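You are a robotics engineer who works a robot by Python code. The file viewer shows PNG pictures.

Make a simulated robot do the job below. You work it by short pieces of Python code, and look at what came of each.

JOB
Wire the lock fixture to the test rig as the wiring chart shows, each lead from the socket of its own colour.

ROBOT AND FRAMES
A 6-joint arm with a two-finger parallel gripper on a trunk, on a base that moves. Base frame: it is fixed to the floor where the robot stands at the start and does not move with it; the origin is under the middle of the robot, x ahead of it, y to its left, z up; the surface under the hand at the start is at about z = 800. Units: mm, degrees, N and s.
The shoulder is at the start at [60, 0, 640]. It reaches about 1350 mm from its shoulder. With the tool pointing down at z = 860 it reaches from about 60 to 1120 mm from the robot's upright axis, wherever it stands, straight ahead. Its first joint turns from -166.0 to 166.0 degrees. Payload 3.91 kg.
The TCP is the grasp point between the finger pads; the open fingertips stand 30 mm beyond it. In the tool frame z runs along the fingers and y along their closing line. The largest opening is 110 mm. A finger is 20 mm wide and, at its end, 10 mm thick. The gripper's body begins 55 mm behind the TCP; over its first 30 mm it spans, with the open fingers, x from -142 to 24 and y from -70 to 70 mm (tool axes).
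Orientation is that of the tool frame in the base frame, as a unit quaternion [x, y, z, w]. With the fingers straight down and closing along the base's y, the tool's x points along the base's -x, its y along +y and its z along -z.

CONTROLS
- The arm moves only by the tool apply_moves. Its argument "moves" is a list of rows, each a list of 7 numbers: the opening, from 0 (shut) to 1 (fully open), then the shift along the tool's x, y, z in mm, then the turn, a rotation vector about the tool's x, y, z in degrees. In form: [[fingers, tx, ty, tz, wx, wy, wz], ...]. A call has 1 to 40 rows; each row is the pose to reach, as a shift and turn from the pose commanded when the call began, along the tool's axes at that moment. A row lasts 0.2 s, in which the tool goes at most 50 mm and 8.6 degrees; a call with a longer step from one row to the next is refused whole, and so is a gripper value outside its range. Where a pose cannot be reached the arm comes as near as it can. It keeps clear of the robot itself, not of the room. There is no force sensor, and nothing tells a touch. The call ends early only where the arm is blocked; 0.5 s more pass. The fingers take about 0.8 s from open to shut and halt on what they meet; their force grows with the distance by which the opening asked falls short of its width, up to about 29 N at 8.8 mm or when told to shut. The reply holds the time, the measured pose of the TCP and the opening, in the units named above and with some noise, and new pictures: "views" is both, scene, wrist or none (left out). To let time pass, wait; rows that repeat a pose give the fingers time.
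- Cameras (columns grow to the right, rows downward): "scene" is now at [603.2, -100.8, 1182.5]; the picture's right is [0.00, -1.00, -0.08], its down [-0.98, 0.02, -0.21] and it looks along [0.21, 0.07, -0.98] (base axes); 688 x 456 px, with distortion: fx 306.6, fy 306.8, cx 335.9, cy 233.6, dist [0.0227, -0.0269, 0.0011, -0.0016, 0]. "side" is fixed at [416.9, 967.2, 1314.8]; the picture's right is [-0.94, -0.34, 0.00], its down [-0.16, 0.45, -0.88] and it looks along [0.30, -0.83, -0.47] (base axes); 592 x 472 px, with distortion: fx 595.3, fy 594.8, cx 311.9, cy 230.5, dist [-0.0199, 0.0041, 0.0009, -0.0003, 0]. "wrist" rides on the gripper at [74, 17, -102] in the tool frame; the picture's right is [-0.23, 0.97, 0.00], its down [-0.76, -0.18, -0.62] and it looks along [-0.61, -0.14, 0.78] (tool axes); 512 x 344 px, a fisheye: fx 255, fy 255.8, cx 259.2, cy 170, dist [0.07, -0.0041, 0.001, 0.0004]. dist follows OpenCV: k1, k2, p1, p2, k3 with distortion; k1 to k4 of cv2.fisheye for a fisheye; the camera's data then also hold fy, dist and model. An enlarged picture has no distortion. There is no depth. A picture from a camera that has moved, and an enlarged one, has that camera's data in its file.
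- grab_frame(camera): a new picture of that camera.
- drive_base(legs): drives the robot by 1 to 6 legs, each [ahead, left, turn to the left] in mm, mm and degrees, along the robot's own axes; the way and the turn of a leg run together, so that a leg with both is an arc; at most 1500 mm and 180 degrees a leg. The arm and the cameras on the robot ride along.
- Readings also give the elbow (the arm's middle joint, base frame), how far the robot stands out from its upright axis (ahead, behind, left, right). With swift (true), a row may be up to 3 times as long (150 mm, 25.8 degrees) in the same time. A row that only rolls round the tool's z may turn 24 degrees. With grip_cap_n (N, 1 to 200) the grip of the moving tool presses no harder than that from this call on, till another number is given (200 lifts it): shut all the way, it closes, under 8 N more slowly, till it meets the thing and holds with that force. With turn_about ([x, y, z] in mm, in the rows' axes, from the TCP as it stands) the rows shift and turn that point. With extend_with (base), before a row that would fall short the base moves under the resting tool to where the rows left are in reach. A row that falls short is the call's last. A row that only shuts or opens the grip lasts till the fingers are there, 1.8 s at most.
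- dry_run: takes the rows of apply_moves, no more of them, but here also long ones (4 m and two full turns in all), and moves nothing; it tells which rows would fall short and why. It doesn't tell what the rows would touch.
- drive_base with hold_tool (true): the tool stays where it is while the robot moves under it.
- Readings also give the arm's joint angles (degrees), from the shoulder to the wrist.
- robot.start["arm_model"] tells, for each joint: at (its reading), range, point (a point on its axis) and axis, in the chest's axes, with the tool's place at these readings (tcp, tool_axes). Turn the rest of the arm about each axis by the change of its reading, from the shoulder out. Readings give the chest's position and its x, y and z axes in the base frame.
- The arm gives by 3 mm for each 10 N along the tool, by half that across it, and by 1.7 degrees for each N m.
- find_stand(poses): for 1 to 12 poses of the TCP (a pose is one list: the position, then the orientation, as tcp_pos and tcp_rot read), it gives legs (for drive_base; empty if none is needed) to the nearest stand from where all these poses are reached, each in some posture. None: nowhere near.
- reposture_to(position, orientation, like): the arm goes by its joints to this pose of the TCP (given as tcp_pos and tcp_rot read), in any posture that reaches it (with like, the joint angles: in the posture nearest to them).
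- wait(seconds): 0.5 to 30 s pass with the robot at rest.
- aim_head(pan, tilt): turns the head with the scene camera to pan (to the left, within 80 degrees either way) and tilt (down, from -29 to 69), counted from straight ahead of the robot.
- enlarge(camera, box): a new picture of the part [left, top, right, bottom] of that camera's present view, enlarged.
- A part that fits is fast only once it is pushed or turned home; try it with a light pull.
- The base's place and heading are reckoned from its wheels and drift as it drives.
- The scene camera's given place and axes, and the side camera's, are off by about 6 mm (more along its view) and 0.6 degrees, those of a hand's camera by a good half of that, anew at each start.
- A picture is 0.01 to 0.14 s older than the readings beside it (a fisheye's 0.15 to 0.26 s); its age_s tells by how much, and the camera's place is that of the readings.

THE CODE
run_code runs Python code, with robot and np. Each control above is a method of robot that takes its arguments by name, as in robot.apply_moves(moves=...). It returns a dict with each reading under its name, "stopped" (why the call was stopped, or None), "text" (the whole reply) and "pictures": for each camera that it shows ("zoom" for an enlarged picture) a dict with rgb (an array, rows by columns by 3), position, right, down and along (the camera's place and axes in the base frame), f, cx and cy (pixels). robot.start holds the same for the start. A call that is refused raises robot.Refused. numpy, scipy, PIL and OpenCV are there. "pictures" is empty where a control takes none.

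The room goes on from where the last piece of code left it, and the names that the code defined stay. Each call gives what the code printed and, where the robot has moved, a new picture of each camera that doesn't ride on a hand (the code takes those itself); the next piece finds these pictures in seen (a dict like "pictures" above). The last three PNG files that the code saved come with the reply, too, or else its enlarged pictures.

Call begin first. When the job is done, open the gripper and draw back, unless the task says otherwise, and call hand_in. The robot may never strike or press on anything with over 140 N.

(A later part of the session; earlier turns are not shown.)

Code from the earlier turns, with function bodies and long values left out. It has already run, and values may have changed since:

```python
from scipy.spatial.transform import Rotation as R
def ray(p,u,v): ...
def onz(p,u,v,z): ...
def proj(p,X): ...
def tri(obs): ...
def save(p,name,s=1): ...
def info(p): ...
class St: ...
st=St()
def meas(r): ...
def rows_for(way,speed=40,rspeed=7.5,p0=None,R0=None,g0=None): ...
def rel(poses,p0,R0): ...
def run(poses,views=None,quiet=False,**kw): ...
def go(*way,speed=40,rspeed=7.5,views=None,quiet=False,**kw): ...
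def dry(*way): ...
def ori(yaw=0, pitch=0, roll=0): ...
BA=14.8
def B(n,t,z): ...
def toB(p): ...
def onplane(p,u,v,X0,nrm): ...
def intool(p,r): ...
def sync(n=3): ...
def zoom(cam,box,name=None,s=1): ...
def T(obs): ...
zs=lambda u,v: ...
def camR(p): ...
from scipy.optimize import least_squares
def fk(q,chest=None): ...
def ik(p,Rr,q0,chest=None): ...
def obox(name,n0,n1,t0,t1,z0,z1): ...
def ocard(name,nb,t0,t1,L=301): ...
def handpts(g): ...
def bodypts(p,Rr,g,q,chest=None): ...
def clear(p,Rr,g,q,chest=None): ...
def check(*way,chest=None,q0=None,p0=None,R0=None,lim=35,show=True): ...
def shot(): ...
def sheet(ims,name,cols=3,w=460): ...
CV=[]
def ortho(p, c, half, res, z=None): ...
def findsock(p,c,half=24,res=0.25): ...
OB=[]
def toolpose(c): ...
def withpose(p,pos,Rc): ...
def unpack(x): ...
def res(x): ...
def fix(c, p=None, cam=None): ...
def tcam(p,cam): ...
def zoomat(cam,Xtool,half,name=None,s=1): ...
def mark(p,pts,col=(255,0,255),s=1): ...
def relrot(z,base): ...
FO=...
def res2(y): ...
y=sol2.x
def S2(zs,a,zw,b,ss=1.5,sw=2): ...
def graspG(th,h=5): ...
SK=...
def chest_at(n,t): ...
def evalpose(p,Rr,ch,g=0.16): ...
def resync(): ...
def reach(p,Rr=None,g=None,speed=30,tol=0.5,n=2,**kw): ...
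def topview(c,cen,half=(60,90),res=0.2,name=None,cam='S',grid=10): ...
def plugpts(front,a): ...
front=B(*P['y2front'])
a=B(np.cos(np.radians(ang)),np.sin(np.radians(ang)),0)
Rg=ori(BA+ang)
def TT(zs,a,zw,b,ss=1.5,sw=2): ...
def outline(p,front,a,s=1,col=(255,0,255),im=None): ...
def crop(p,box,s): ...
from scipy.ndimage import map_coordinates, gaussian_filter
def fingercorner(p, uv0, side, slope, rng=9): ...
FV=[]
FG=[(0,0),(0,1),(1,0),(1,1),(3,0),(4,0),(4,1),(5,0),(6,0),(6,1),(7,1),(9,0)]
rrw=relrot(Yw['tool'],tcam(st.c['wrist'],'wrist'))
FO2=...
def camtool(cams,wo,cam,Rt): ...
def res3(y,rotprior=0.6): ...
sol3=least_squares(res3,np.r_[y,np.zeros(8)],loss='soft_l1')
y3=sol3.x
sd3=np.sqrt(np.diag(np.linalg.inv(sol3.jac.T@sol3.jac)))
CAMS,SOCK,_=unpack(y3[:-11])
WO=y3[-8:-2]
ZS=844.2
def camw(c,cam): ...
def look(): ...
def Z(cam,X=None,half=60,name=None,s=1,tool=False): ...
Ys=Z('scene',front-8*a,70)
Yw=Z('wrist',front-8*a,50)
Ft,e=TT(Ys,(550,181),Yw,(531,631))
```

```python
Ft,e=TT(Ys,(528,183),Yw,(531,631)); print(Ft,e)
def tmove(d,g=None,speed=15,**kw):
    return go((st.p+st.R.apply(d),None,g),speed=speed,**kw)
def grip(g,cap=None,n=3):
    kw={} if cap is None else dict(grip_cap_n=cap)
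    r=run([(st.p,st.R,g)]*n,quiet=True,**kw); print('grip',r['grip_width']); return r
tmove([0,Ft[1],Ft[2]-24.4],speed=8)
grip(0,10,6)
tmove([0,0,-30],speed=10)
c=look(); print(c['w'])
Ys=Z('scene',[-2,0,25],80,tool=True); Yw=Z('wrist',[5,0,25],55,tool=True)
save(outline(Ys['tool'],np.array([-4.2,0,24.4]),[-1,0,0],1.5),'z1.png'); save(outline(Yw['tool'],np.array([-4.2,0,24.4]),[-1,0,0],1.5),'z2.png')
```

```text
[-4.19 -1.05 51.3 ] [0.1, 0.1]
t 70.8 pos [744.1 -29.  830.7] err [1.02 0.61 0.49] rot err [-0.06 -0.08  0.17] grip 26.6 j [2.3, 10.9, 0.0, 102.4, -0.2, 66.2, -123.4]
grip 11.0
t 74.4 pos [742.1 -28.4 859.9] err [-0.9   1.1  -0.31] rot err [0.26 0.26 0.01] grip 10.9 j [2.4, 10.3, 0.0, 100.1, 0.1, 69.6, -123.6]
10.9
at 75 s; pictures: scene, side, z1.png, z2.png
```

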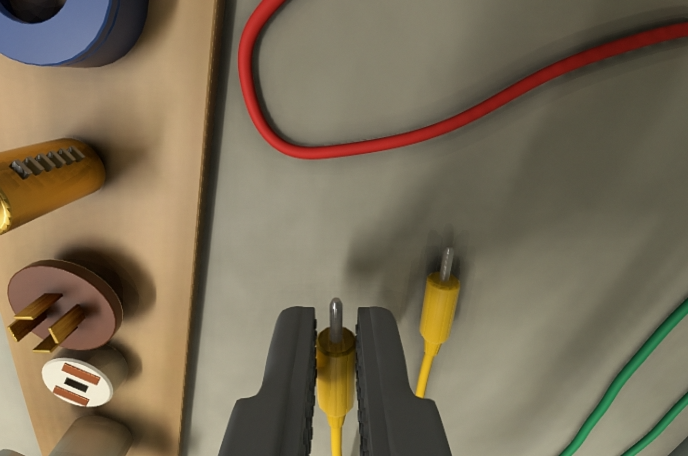

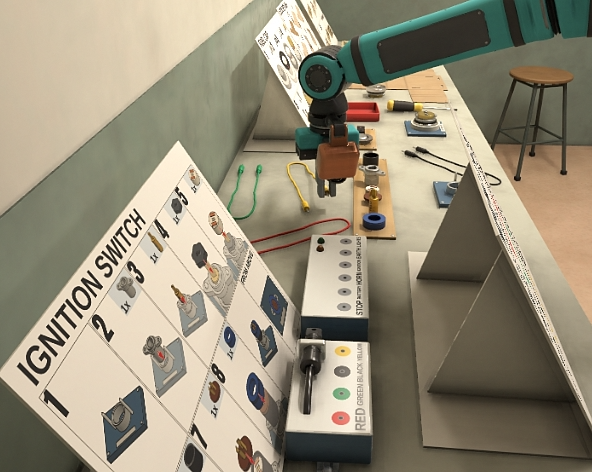

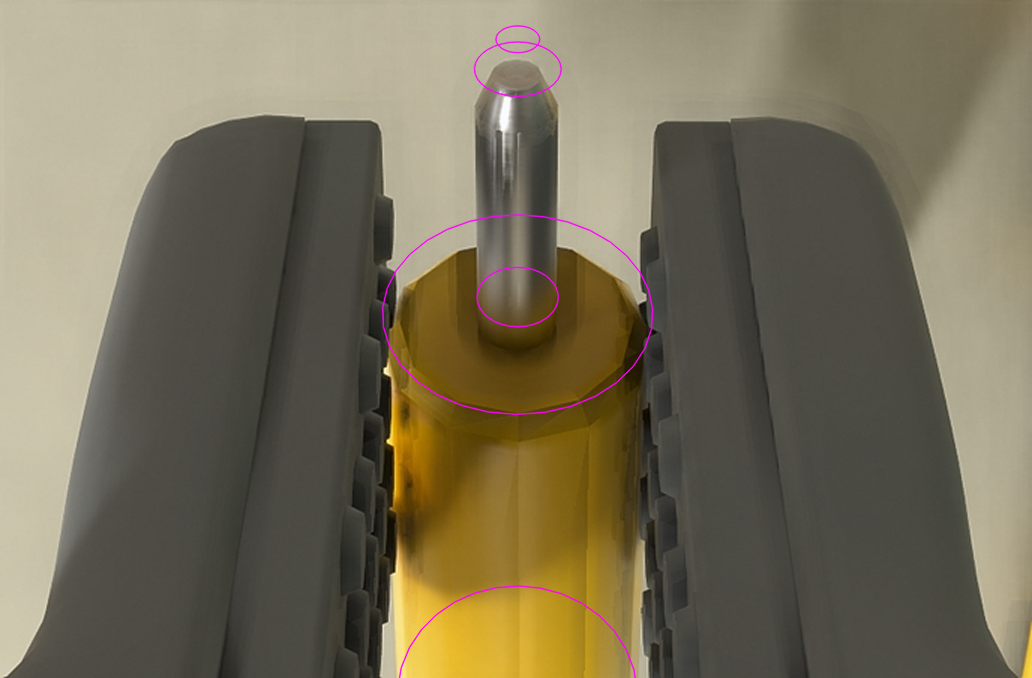

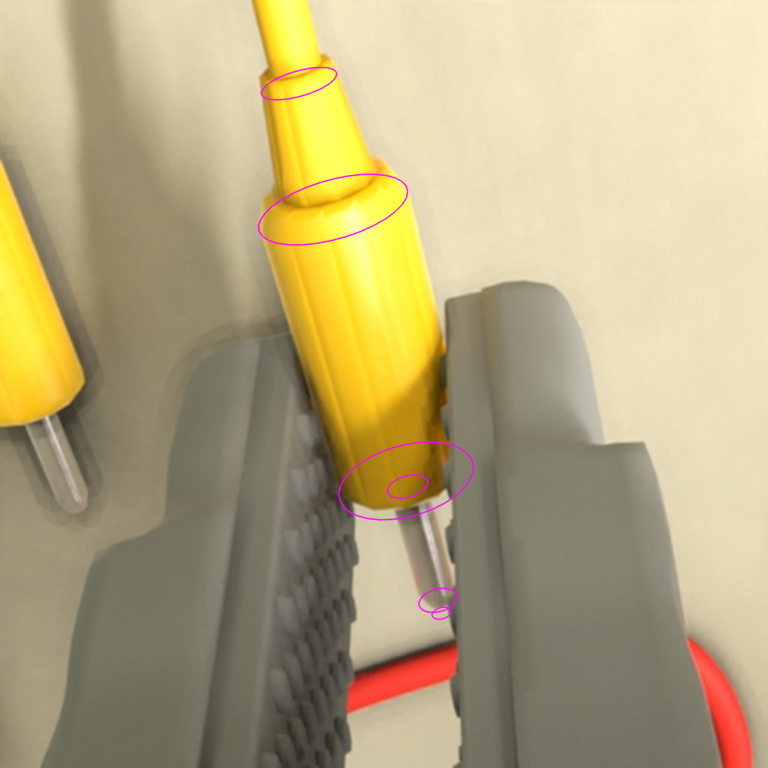

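```python
resync()
way=[(st.p+[0,0,90],None),(B(760,-60,960),ori(BA+40)),(B(742,65,930),ori(BA)),(B(742,65,885),ori(BA))]
check(*way,lim=45)
go(*way,speed=15,rspeed=5); c=resync()
topview(c,(700,65,ZS),(60,90),0.2,'c1.png',cam='W')
topview(c,(700,65,ZS),(60,90),0.2,'c2.png',cam='S')
save(c['W'],'w.png',2)
```

```text
clear [('finger-rig', 15), ('body-igncard', 28), ('finger-lamps', 33), ('finger-board', 42), ('head-igncard', 43)] jmargin [142.  93.  48. 164.  35.  48.] ikerr 0.0 qend [-22.  10.   0.  98.  -0.  72.   7.] min|pitch| 71.0
t 82.5 pos [701.5 252.5 883.8] err [ 0.72  0.12 -1.2 ] rot err [ 0.13 -0.1   0.02] grip 11.0 j [-21.5, 10.1, 0.0, 97.7, 0.1, 71.9, 6.7]
at 83 s; pictures: scene, side, c1.png, c2.png, w.png
```

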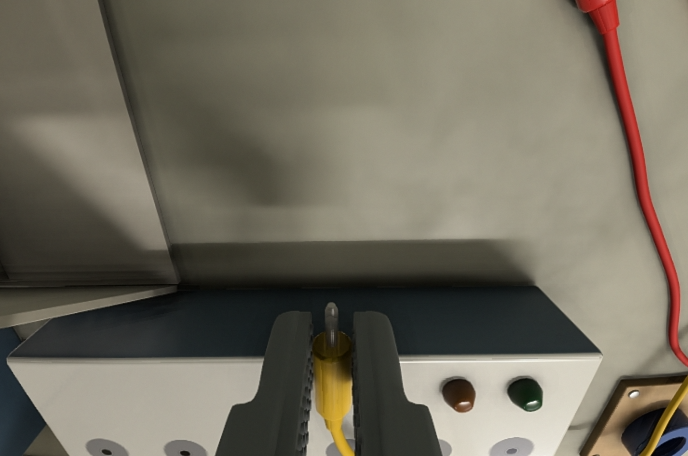

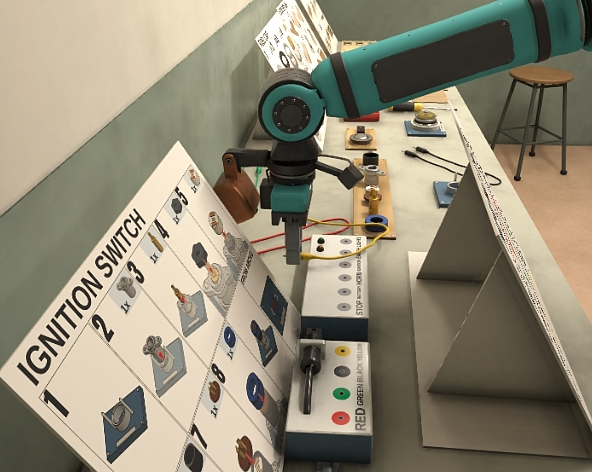

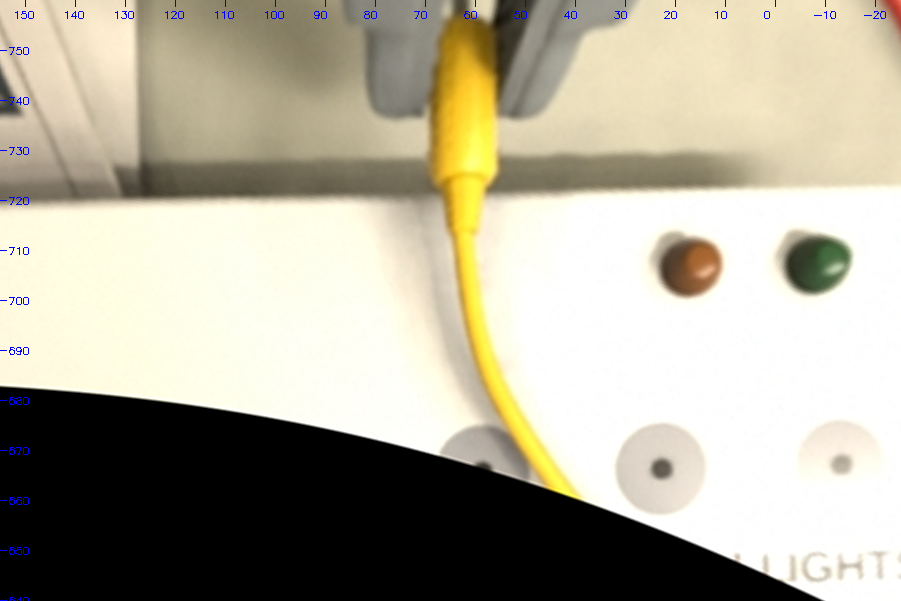

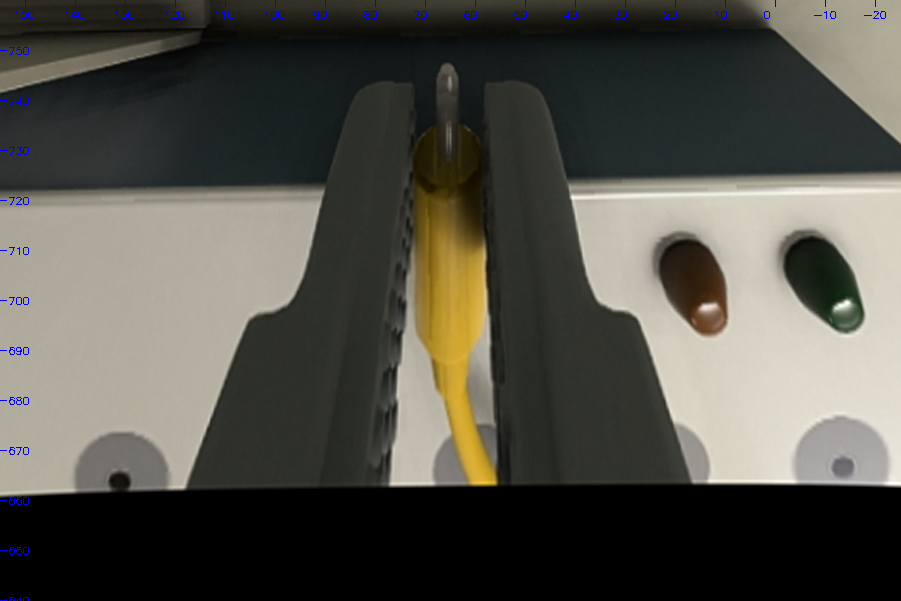

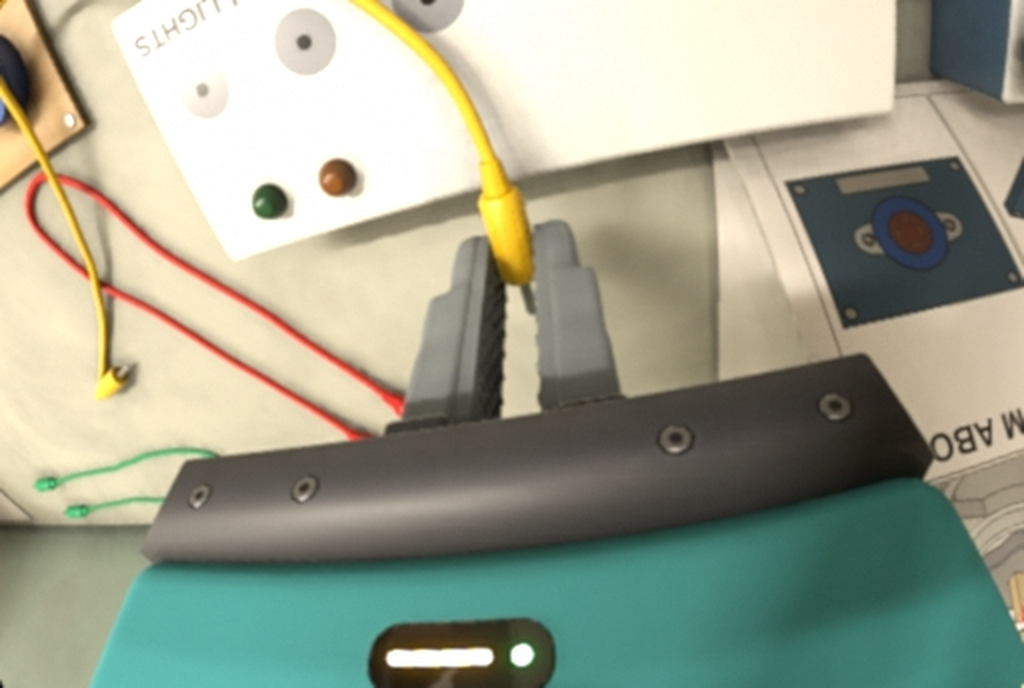

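```python
zoom('side',[270,180,410,290],'z1.png',1.7)
zoom('wrist',[0,0,140,220],'z2.png',1.5)
zoom('scene',[560,330,688,456],'z3.png',1)
```

```text
at 83 s; pictures: z1.png, z2.png, z3.png
```

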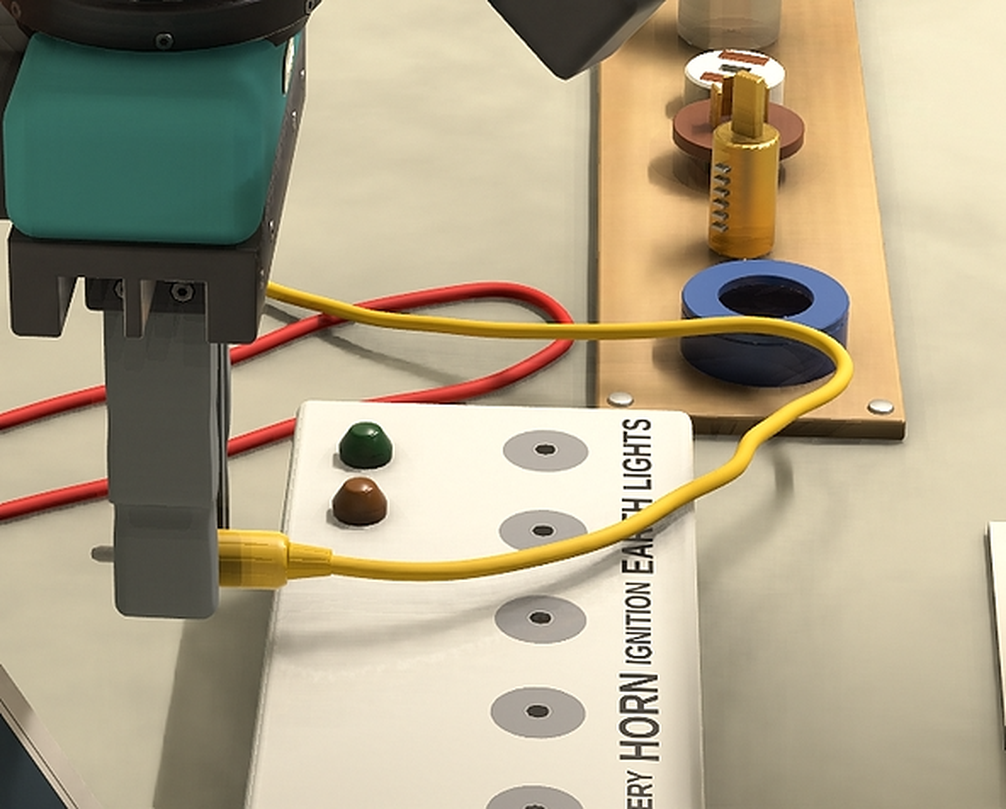

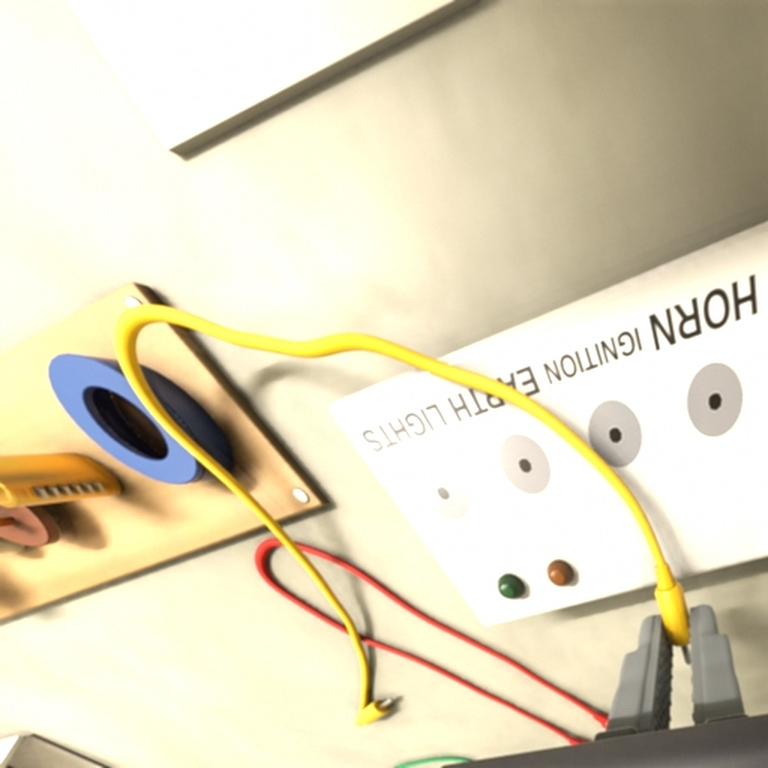

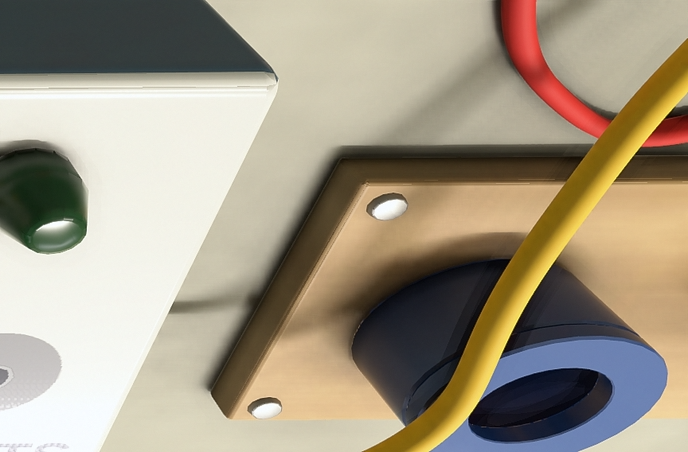

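```python
NE=722.5
def arc(d0,d1,Pv=(-2,24),arm=21,t=65,xmin=12.5,step=6):
    out=[]
    for d in np.radians(np.linspace(d0,d1,int(np.ceil(abs(d1-d0)/step))+1)):
        ex=max(xmin,Pv[0]+arm*np.cos(d)+6*np.sin(d)); ez=Pv[1]-arm*np.sin(d)+6*np.cos(d)
        out.append((B(NE+ex,t,ZS+ez),ori(BA)))
    return out
way=arc(0,40); check(*arc(0,75),lim=45)
go(*way,speed=4,grip_cap_n=7); c=look(); print(toB(c['tp']),c['w'])
zoom('side',[265,205,345,275],'z1.png',1.5)
Ys=Z('scene',[-2,0,28],80,'z2.png',1.5,tool=True); Yw=Z('wrist',[5,0,20],55,'z3.png',1.5,tool=True)
```

```text
clear [('finger-rig', 1), ('body-igncard', 17), ('finger-bench', 19), ('finger-lamps', 21), ('forearm-chart', 28), ('head-igncard', 43)] jmargin [142.  94.  46. 164.  44. 165.] ikerr 0.0 qend [-22.  10.   0. 101.   0.  68.   7.] min|pitch| 68.0
t 85.7 pos [700.8 253.1 862.9] err [1.53 1.11 3.6 ] rot err [-0.33 -0.16 -0.1 ] grip 11.3 j [-21.6, 10.6, 0.0, 99.4, -0.4, 69.9, 7.0]
[741.5   65.23 862.25] 11.3
at 86 s; pictures: scene, side, z1.png, z2.png, z3.png
```

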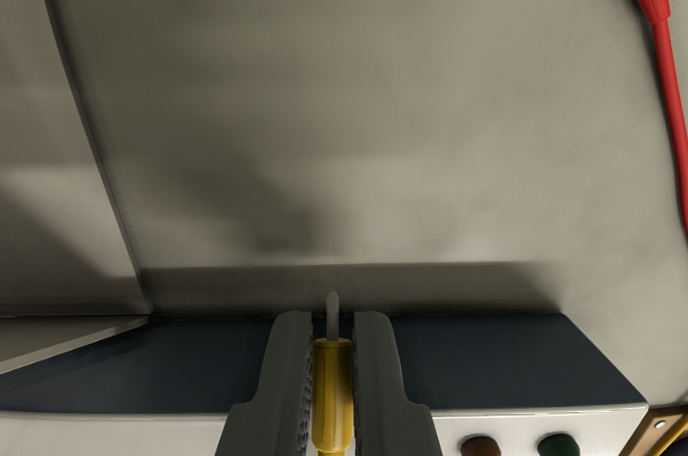

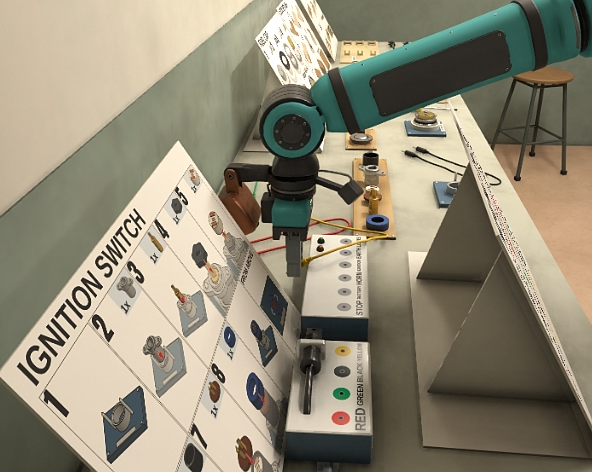

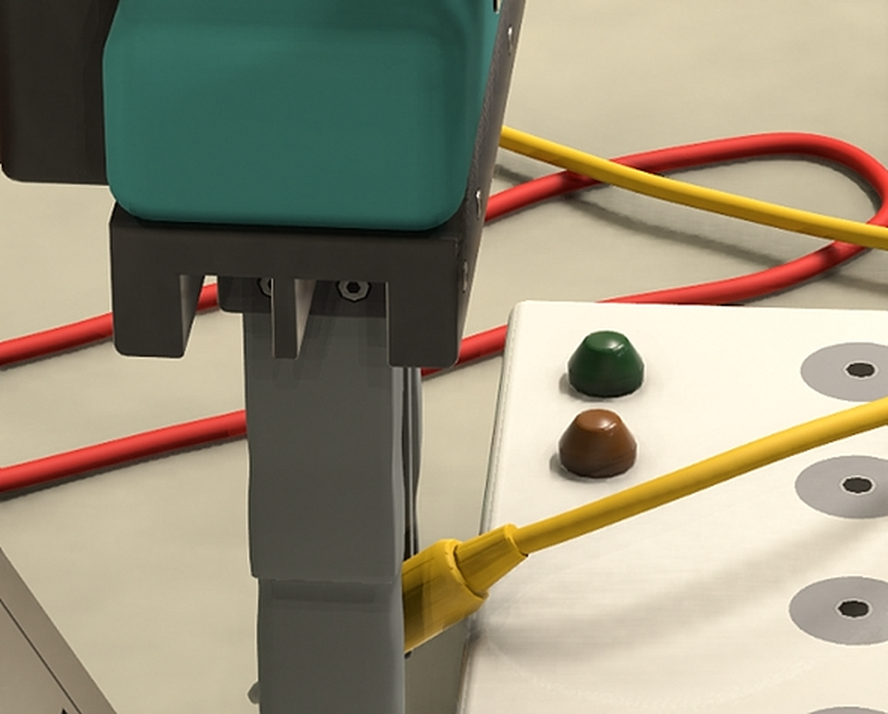

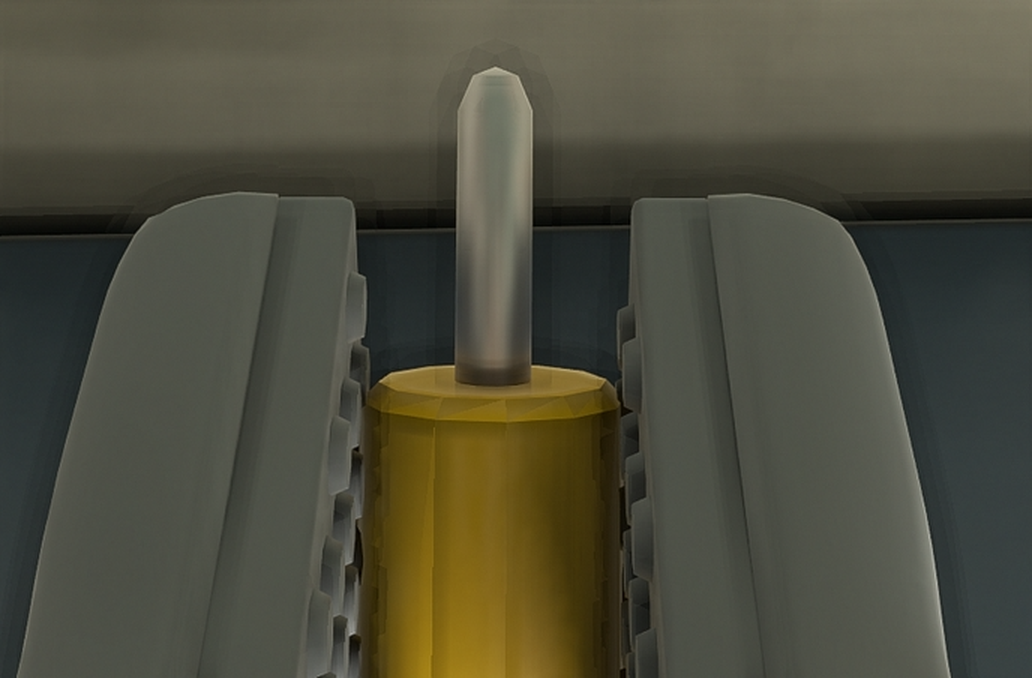

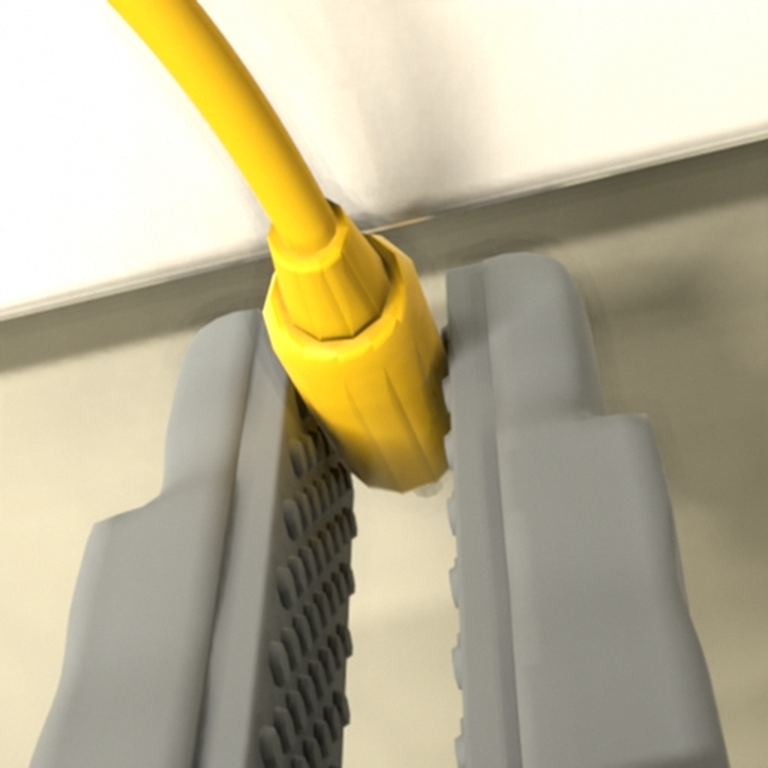

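```python
def fitplug(obs,x0=(0,24,30),freey=False):
    # obs: (picture in tool frame, station along axis, u, v) ; returns front centre, axis
    def mk(x):
        t=np.radians(x[2]); a=np.array([-np.sin(t),x[4],np.cos(t)]); return np.array([x[0],x[3],x[1]]),a/np.linalg.norm(a)
    def rs(x):
        F,a=mk(x); o=[x[3]/(5 if freey else 0.3),x[4]/(0.2 if freey else 0.01)]
        for p,d,u,v in obs:
            oo,dd=ray(p,u,v); w=F+d*a-oo; o+=list((w-dd*(w@dd))/0.15)
        return o
    s=least_squares(rs,list(x0)+[0,0]); F,a=mk(s.x); print('front',F,'theta %.1f'%s.x[2],'ay %.3f'%s.x[4],'res',np.abs(s.fun[2:]).max().round(1)*0.15); return F,a
F,a_=fitplug([(Ys['tool'],14,496/1.5,76/1.5),(Ys['tool'],0,494/1.5,378/1.5),(Yw['tool'],-36,304/1.5,243/1.5)])
save(outline(Ys['tool'],F,a_,1),'z1.png'); save(outline(Yw['tool'],F,a_,1),'z2.png')
```

```text
front [-0.1  -0.12 28.32] theta 47.0 ay 0.000 res 0.015
at 86 s; pictures: z1.png, z2.png
```

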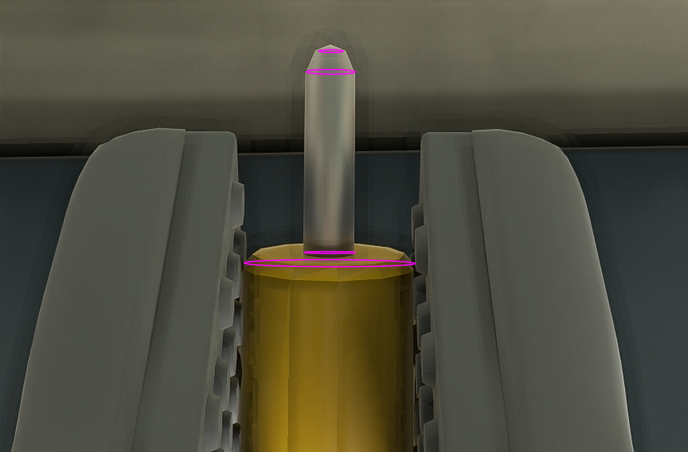

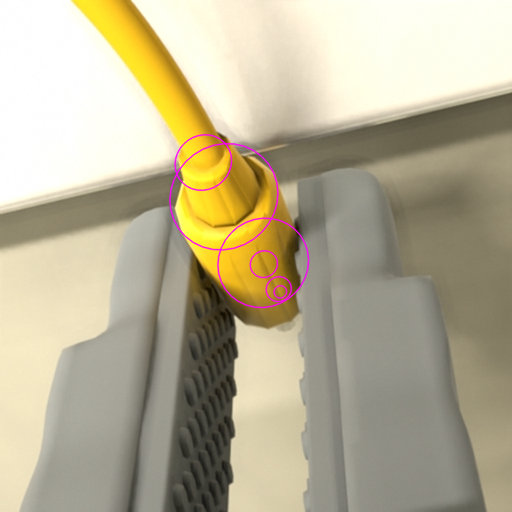

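```python
def fitplug(obs,x0=(0,24,30),freey=False):
    def mk(x):
        t=np.radians(x[2]); a=np.array([-np.sin(t),x[4],np.cos(t)]); return np.array([x[0],x[3],x[1]]),a/np.linalg.norm(a)
    def rs(x):
        F,a=mk(x); o=[x[3]/(5 if freey else 0.3),x[4]/(0.2 if freey else 0.01)]
        for ob in obs:
            p,d,u,v=ob[:4]; oo,dd=ray(p,u,v); w=F+d*a-oo
            if len(ob)==4: o+=list((w-dd*(w@dd))/0.15)
            else:
                e1=np.cross(a,[0,1,0]); e1/=np.linalg.norm(e1); e2=np.cross(a,e1); ph=np.linspace(0,2*np.pi,721)[:,None]
                W=w+abs(ob[4])*(np.cos(ph)*e1+np.sin(ph)*e2); C=W-np.outer(W@dd,dd); c0=w-dd*(w@dd)
                ok=np.sign(ob[4])*((C-c0)@np.array(p['down']))>=0   # r>0: lower half of the ellipse
                C=C[ok]; o+=list(C[np.linalg.norm(C,axis=1).argmin()]/0.15)
        return o
    s=least_squares(rs,list(x0)+[0,0],diff_step=None,x_scale=[1,1,2,1,.05]); F,a=mk(s.x); print('front',F,'theta %.1f'%s.x[2],'ay %.3f'%s.x[4],'res %.2f'%(np.abs(s.fun[2:]).max()*0.15)); return F,a
F,a_=fitplug([(Ys['tool'],14,496/1.5,76/1.5),(Ys['tool'],0,494/1.5,378/1.5),(Yw['tool'],-36,304/1.5,243/1.5),(Yw['tool'],-0.9,400/1.5,491/1.5,5.9)],(-2,25,55))
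save(outline(Ys['tool'],F,a_,1),'z1.png'); save(outline(Yw['tool'],F,a_,1),'z2.png')
```

```text
front [-2.11 -0.15 25.93] theta 51.9 ay -0.001 res 0.21
at 86 s; pictures: z1.png, z2.png
```

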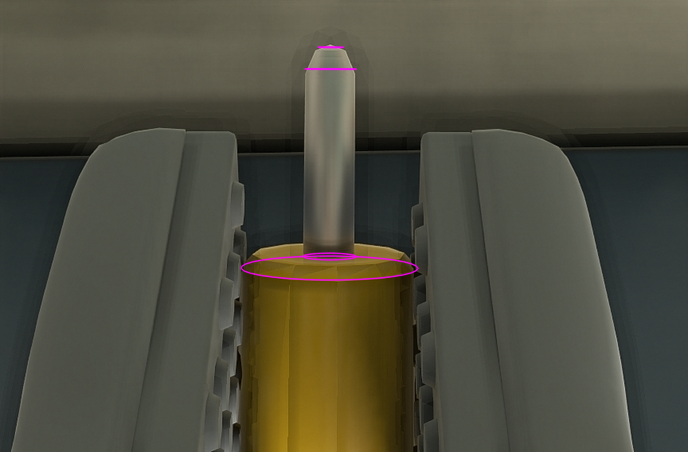

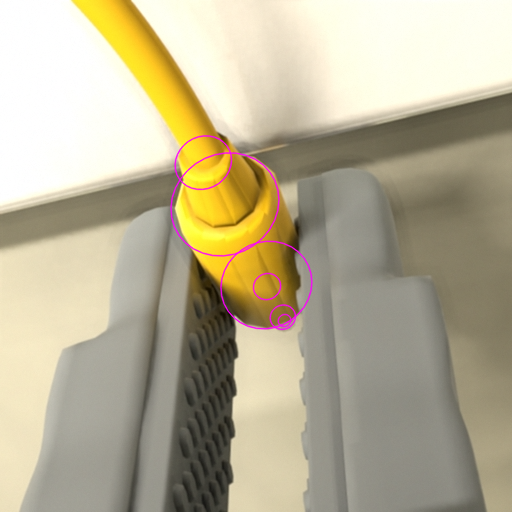

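```python
way=arc(42,78,Pv=(0,24),arm=19,xmin=11.7)
for w_ in way: print(toB(w_[0]))
go(*way,speed=3,grip_cap_n=5); c=look(); print(toB(c['tp']),c['w'])
zoom('side',[265,205,345,285],'z1.png',1.2)
go((st.p+B(6,0,0),None),(st.p+B(6,0,60),None),speed=10,grip_cap_n=15); c=resync(); print(c['w'])
Ys=Z('scene',[-2,0,28],80,'z2.png',1.5,tool=True); Yw=Z('wrist',[5,0,15],55,'z3.png',1.5,tool=True)
```

```text
[740.63  65.   859.95]
[739.67  65.   858.1 ]
[738.52  65.   856.36]
[737.2   65.   854.75]
[735.71  65.   853.28]
[734.2   65.   851.98]
[734.2   65.   850.86]
t 87.6 pos [696.9 251.9 855.7] err [3.66 1.51 4.84] rot err [-0.3  -0.39  0.02] grip 11.8 j [-21.8, 10.3, 0.0, 100.5, -0.5, 68.9, 7.1]
[737.15  65.4  854.7 ] 11.7
t 90.6 pos [699.6 253.3 913.7] err [0.56 1.38 2.84] rot err [-0.42 -0.29  0.13] grip 11.2 j [-21.8, 9.4, 0.0, 95.5, -0.5, 74.8, 7.1]
11.2
at 91 s; pictures: scene, side, z1.png, z2.png, z3.png
```

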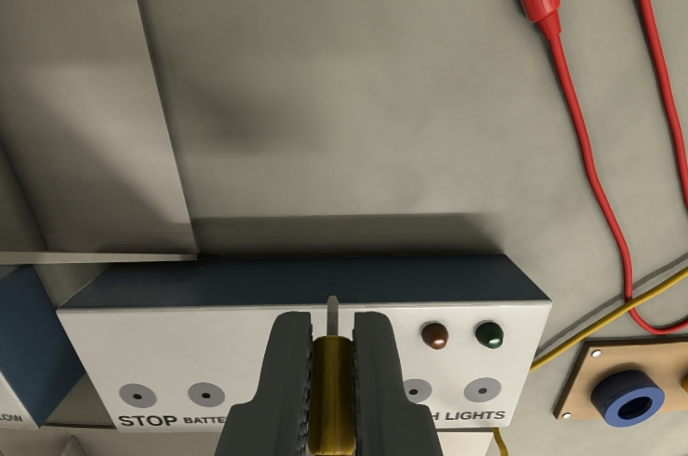

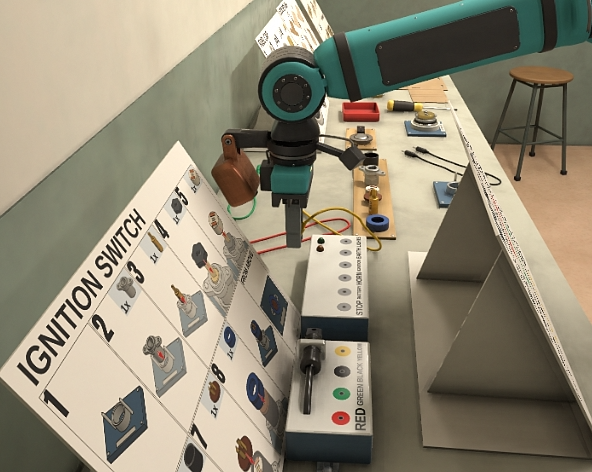

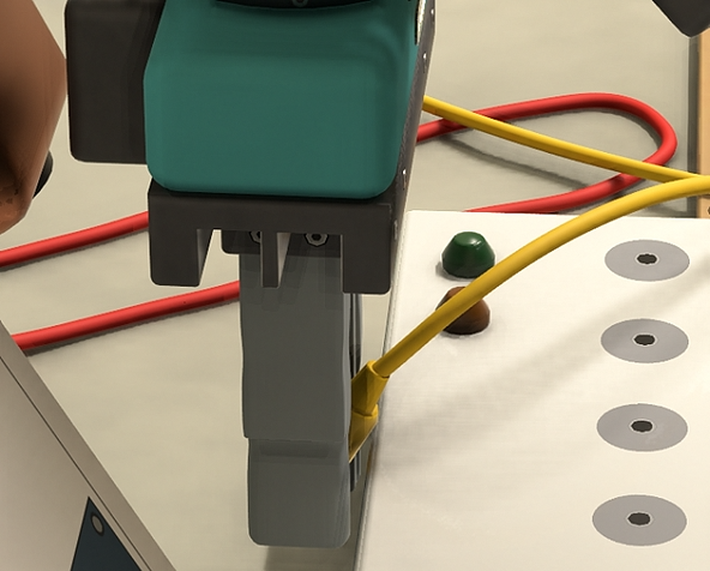

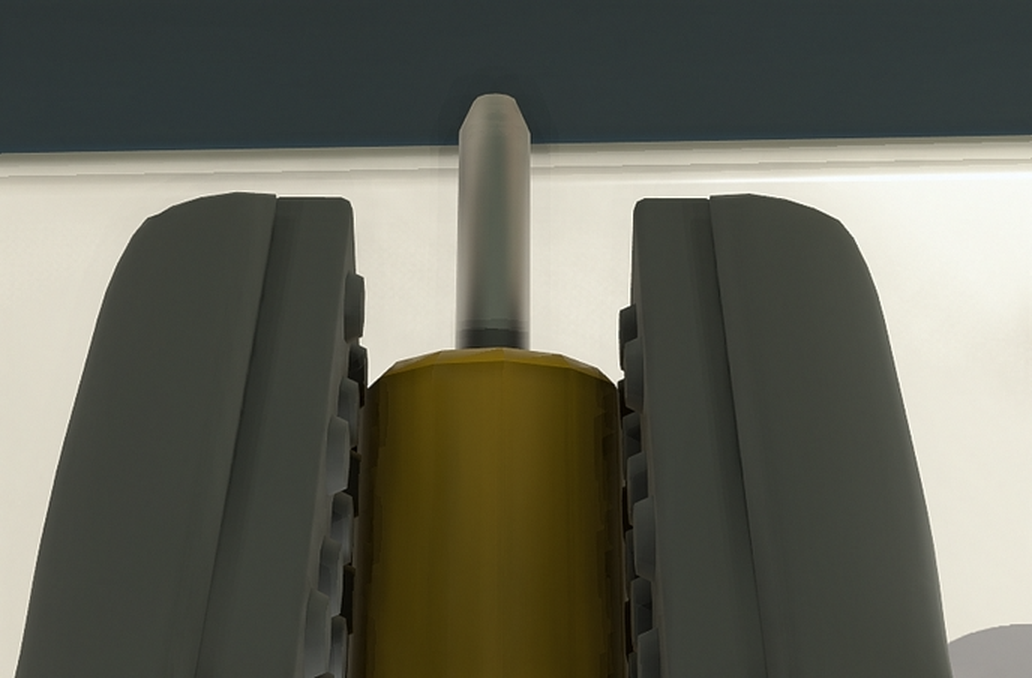

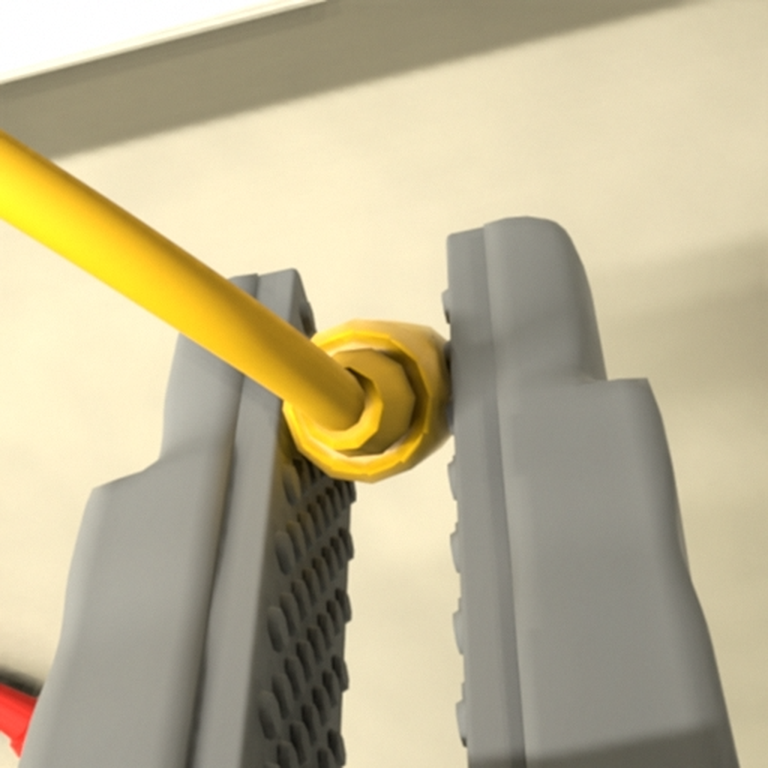

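```python
F,a_=fitplug([(Ys['tool'],14,494/1.5,100/1.5),(Ys['tool'],0,494/1.5,348/1.5,-5.1),(Yw['tool'],-36,335/1.5,403/1.5),(Yw['tool'],-26,368/1.5,481/1.5,5.9)],(0,26,29))
save(outline(Ys['tool'],F,a_,1),'z1.png'); save(outline(Yw['tool'],F,a_,1),'z2.png')
for th in (10,15,20):
  Fz=np.array([0,0,27.])
  for sk in ('Y','K','G','R','STOP','BATTERY','EARTH'):
    s=''
    for psi in (-110,-90,-70,-50,-30,0,30,50,70,90,110):
        Rr=ori(BA+psi,-th); p=B(*SK[sk],ZS+6)-Rr.apply(Fz)
        q,e,cl=evalpose(p,Rr,chest_at(58,-15))
        cl={k:d for k,d in cl.items() if k[0]!='finger'}
        k=min(cl,key=cl.get); s+=' %d:%d(%s-%s)'%(psi,cl[k],k[0][:2],k[1][:2])
    print(th,sk,s)
```

```text
front [-1.54 -0.09 26.49] theta 29.2 ay 0.006 res 0.10
10 Y  -110:17(fo-ch) -90:22(fo-ch) -70:25(fo-ch) -50:29(fo-ch) -30:18(he-ig) 0:9(he-ig) 30:18(he-ig) 50:25(he-lo) 70:26(fo-ch) 90:22(fo-ch) 110:17(fo-ch)
10 K  -110:17(fo-ch) -90:22(fo-ch) -70:25(fo-ch) -50:25(he-lo) -30:19(he-ig) 0:9(he-ig) 30:19(he-ig) 50:28(fo-ch) 70:26(fo-ch) 90:22(fo-ch) 110:17(fo-ch)
10 G  -110:17(fo-ch) -90:22(fo-ch) -70:25(he-lo) -50:25(he-lo) -30:19(he-ig) 0:10(he-ig) 30:19(he-ig) 50:28(fo-ch) 70:25(fo-ch) 90:21(fo-ch) 110:17(fo-ch)
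10 R  -110:17(fo-ch) -90:21(fo-ch) -70:25(he-lo) -50:25(he-lo) -30:20(he-ig) 0:10(he-ig) 30:20(he-ig) 50:27(fo-ch) 70:24(fo-ch) 90:20(fo-ch) 110:16(fo-ch)
10 STOP  -110:17(fo-ch) -90:21(fo-ch) -70:25(fo-ch) -50:29(fo-ch) -30:20(he-ig) 0:7(he-ig) 30:17(he-ig) 50:25(he-lo) 70:25(he-lo) 90:22(fo-ch) 110:18(fo-ch)
10 BATTERY  -110:17(fo-ch) -90:21(fo-ch) -70:26(fo-ch) -50:29(fo-ch) -30:32(fo-ch) 0:7(he-ig) 30:16(he-ig) 50:30(fo-ch) 70:26(fo-ch) 90:22(fo-ch) 110:18(fo-ch)
10 EARTH  -110:18(fo-ch) -90:21(fo-ch) -70:26(fo-ch) -50:30(fo-ch) -30:32(fo-ch) 0:34(fo-ch) 30:32(fo-ch) 50:30(fo-ch) 70:26(fo-ch) 90:22(fo-ch) 110:18(fo-ch)
15 Y  -110:12(fo-ch) -90:18(fo-ch) -70:25(fo-ch) -50:27(he-ig) -30:7(he-ig) 0:-2(he-ig) 30:7(he-ig) 50:19(he-lo) 70:25(fo-ch) 90:19(fo-ch) 110:13(fo-ch)
15 K  -110:12(fo-ch) -90:19(fo-ch) -70:20(he-lo) -50:18(he-lo) -30:8(he-ig) 0:-2(he-ig) 30:8(he-ig) 50:27(he-ta) 70:24(fo-ch) 90:18(fo-ch) 110:12(fo-ch)
15 G  -110:12(fo-ch) -90:19(fo-ch) -70:17(he-lo) -50:17(he-lo) -30:8(he-ig) 0:-1(he-ig) 30:8(he-ig) 50:27(fo-ch) 70:23(fo-ch) 90:18(fo-ch) 110:12(fo-ch)
15 R  -110:12(fo-ch) -90:18(fo-ch) -70:17(he-lo) -50:17(he-lo) -30:9(he-ig) 0:0(he-ig) 30:9(he-ig) 50:26(fo-ch) 70:22(fo-ch) 90:17(fo-ch) 110:11(fo-ch)
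15 STOP  -110:11(fo-ch) -90:18(fo-ch) -70:24(fo-ch) -50:30(fo-ch) -30:12(he-ig) 0:-3(he-ig) 30:6(he-ig) 50:17(he-lo) 70:17(he-lo) 90:19(fo-ch) 110:13(fo-ch)
15 BATTERY  -110:11(fo-ch) -90:18(fo-ch) -70:24(fo-ch) -50:30(fo-ch) -30:33(he-ig) 0:-4(he-ig) 30:5(he-ig) 50:26(he-ig) 70:21(he-lo) 90:19(fo-ch) 110:12(fo-ch)
15 EARTH  -110:12(fo-ch) -90:19(fo-ch) -70:25(fo-ch) -50:30(fo-ch) -30:34(fo-ch) 0:36(fo-ch) 30:34(fo-ch) 50:30(fo-ch) 70:25(fo-ch) 90:19(fo-ch) 110:12(fo-ch)
20 Y  -110:5(fo-ch) -90:14(fo-ch) -70:23(fo-ch) -50:18(he-ig) -30:-2(he-ig) 0:-14(he-ig) 30:-2(he-ig) 50:14(he-lo) 70:19(he-ta) 90:14(fo-ch) 110:6(fo-ch)
20 K  -110:5(fo-ch) -90:14(fo-ch) -70:16(he-lo) -50:11(he-lo) -30:-2(he-ig) 0:-13(he-ig) 30:-2(he-ig) 50:19(he-ig) 70:20(he-ta) 90:14(fo-ch) 110:6(fo-ch)
20 G  -110:5(fo-ch) -90:14(he-lo) -70:10(he-lo) -50:10(he-lo) -30:-1(he-ig) 0:-12(he-ig) 30:-1(he-ig) 50:19(he-ig) 70:21(fo-ch) 90:13(fo-ch) 110:5(fo-ch)
20 R  -110:5(fo-ch) -90:14(he-lo) -70:10(he-lo) -50:10(he-lo) -30:-1(he-ig) 0:-12(he-ig) 30:-1(he-ig) 50:20(he-ig) 70:19(fo-ch) 90:13(fo-ch) 110:5(fo-ch)
20 STOP  -110:4(fo-ch) -90:14(fo-ch) -70:23(fo-ch) -50:30(fo-ch) -30:6(he-ig) 0:-15(he-ig) 30:-4(he-ig) 50:10(he-lo) 70:10(he-lo) 90:13(he-lo) 110:6(fo-ch)
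20 BATTERY  -110:4(fo-ch) -90:14(fo-ch) -70:23(fo-ch) -50:30(fo-ch) -30:31(he-ig) 0:-15(he-ig) 30:-4(he-ig) 50:16(he-ig) 70:12(he-lo) 90:13(he-lo) 110:6(fo-ch)
20 EARTH  -110:5(fo-ch) -90:15(fo-ch) -70:24(fo-ch) -50:30(fo-ch) -30:31(he-la) 0:36(fo-ch) 30:29(he-ig) 50:23(he-ig) 70:24(fo-ch) 90:15(fo-ch) 110:5(fo-ch)
at 91 s; pictures: z1.png, z2.png
```

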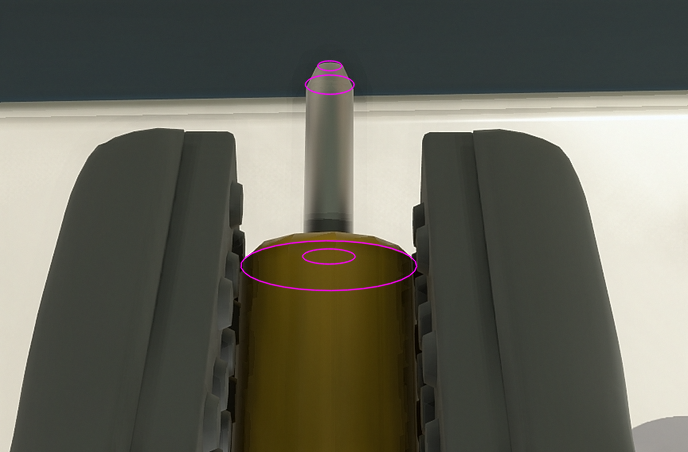

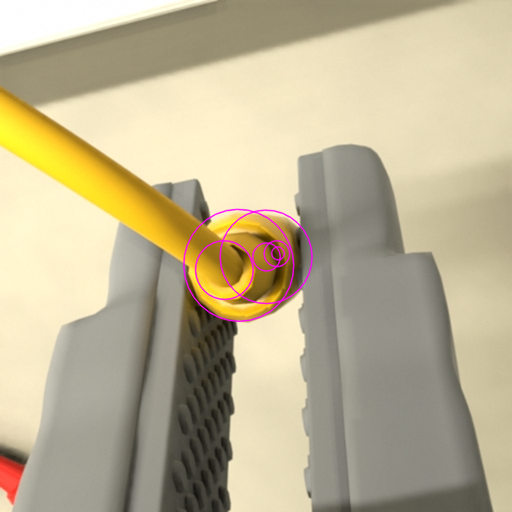

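```python
way=[(B(743,58,875),ori(BA)),(B(743,58,847),ori(BA))]
check(*way,(B(734.2,58,845),ori(BA)),lim=30)
go(*way,speed=10,grip_cap_n=5); c=resync()
go((B(733.7,58,845.5),ori(BA)),speed=2); c=look(); print(toB(c['tp']),c['w'])
zoom('side',[265,205,345,285],'z1.png',1.2)
Ys=Z('scene',[-2,0,28],80,'z2.png',1.5,tool=True); Yw=Z('wrist',[5,0,15],55,'z3.png',1.5,tool=True)
```

```text
clear [('finger-rig', 0), ('body-igncard', 13), ('finger-lamps', 15), ('finger-bench', 15), ('forearm-chart', 25)] jmargin [143.  94.  45. 164.  42. 166.] ikerr 0.0 qend [-21.  10.   0. 102.   0.  68.   6.] min|pitch| 68.0
t 93.3 pos [702.  246.4 846.7] err [-1.53  0.53 -0.3 ] rot err [-0.11 -0.01  0.02] grip 11.2 j [-21.0, 11.0, 0.0, 100.5, 0.0, 68.2, 6.2]
t 95.5 pos [695.2 244.8 845.1] err [ 0.66  1.3  -0.4 ] rot err [ 0.6  -0.15  0.02] grip 12.2 j [-20.9, 10.2, 0.0, 101.6, 0.5, 67.7, 5.9]
[734.74  58.22 845.74] 12.1
at 96 s; pictures: scene, side, z1.png, z2.png, z3.png
```

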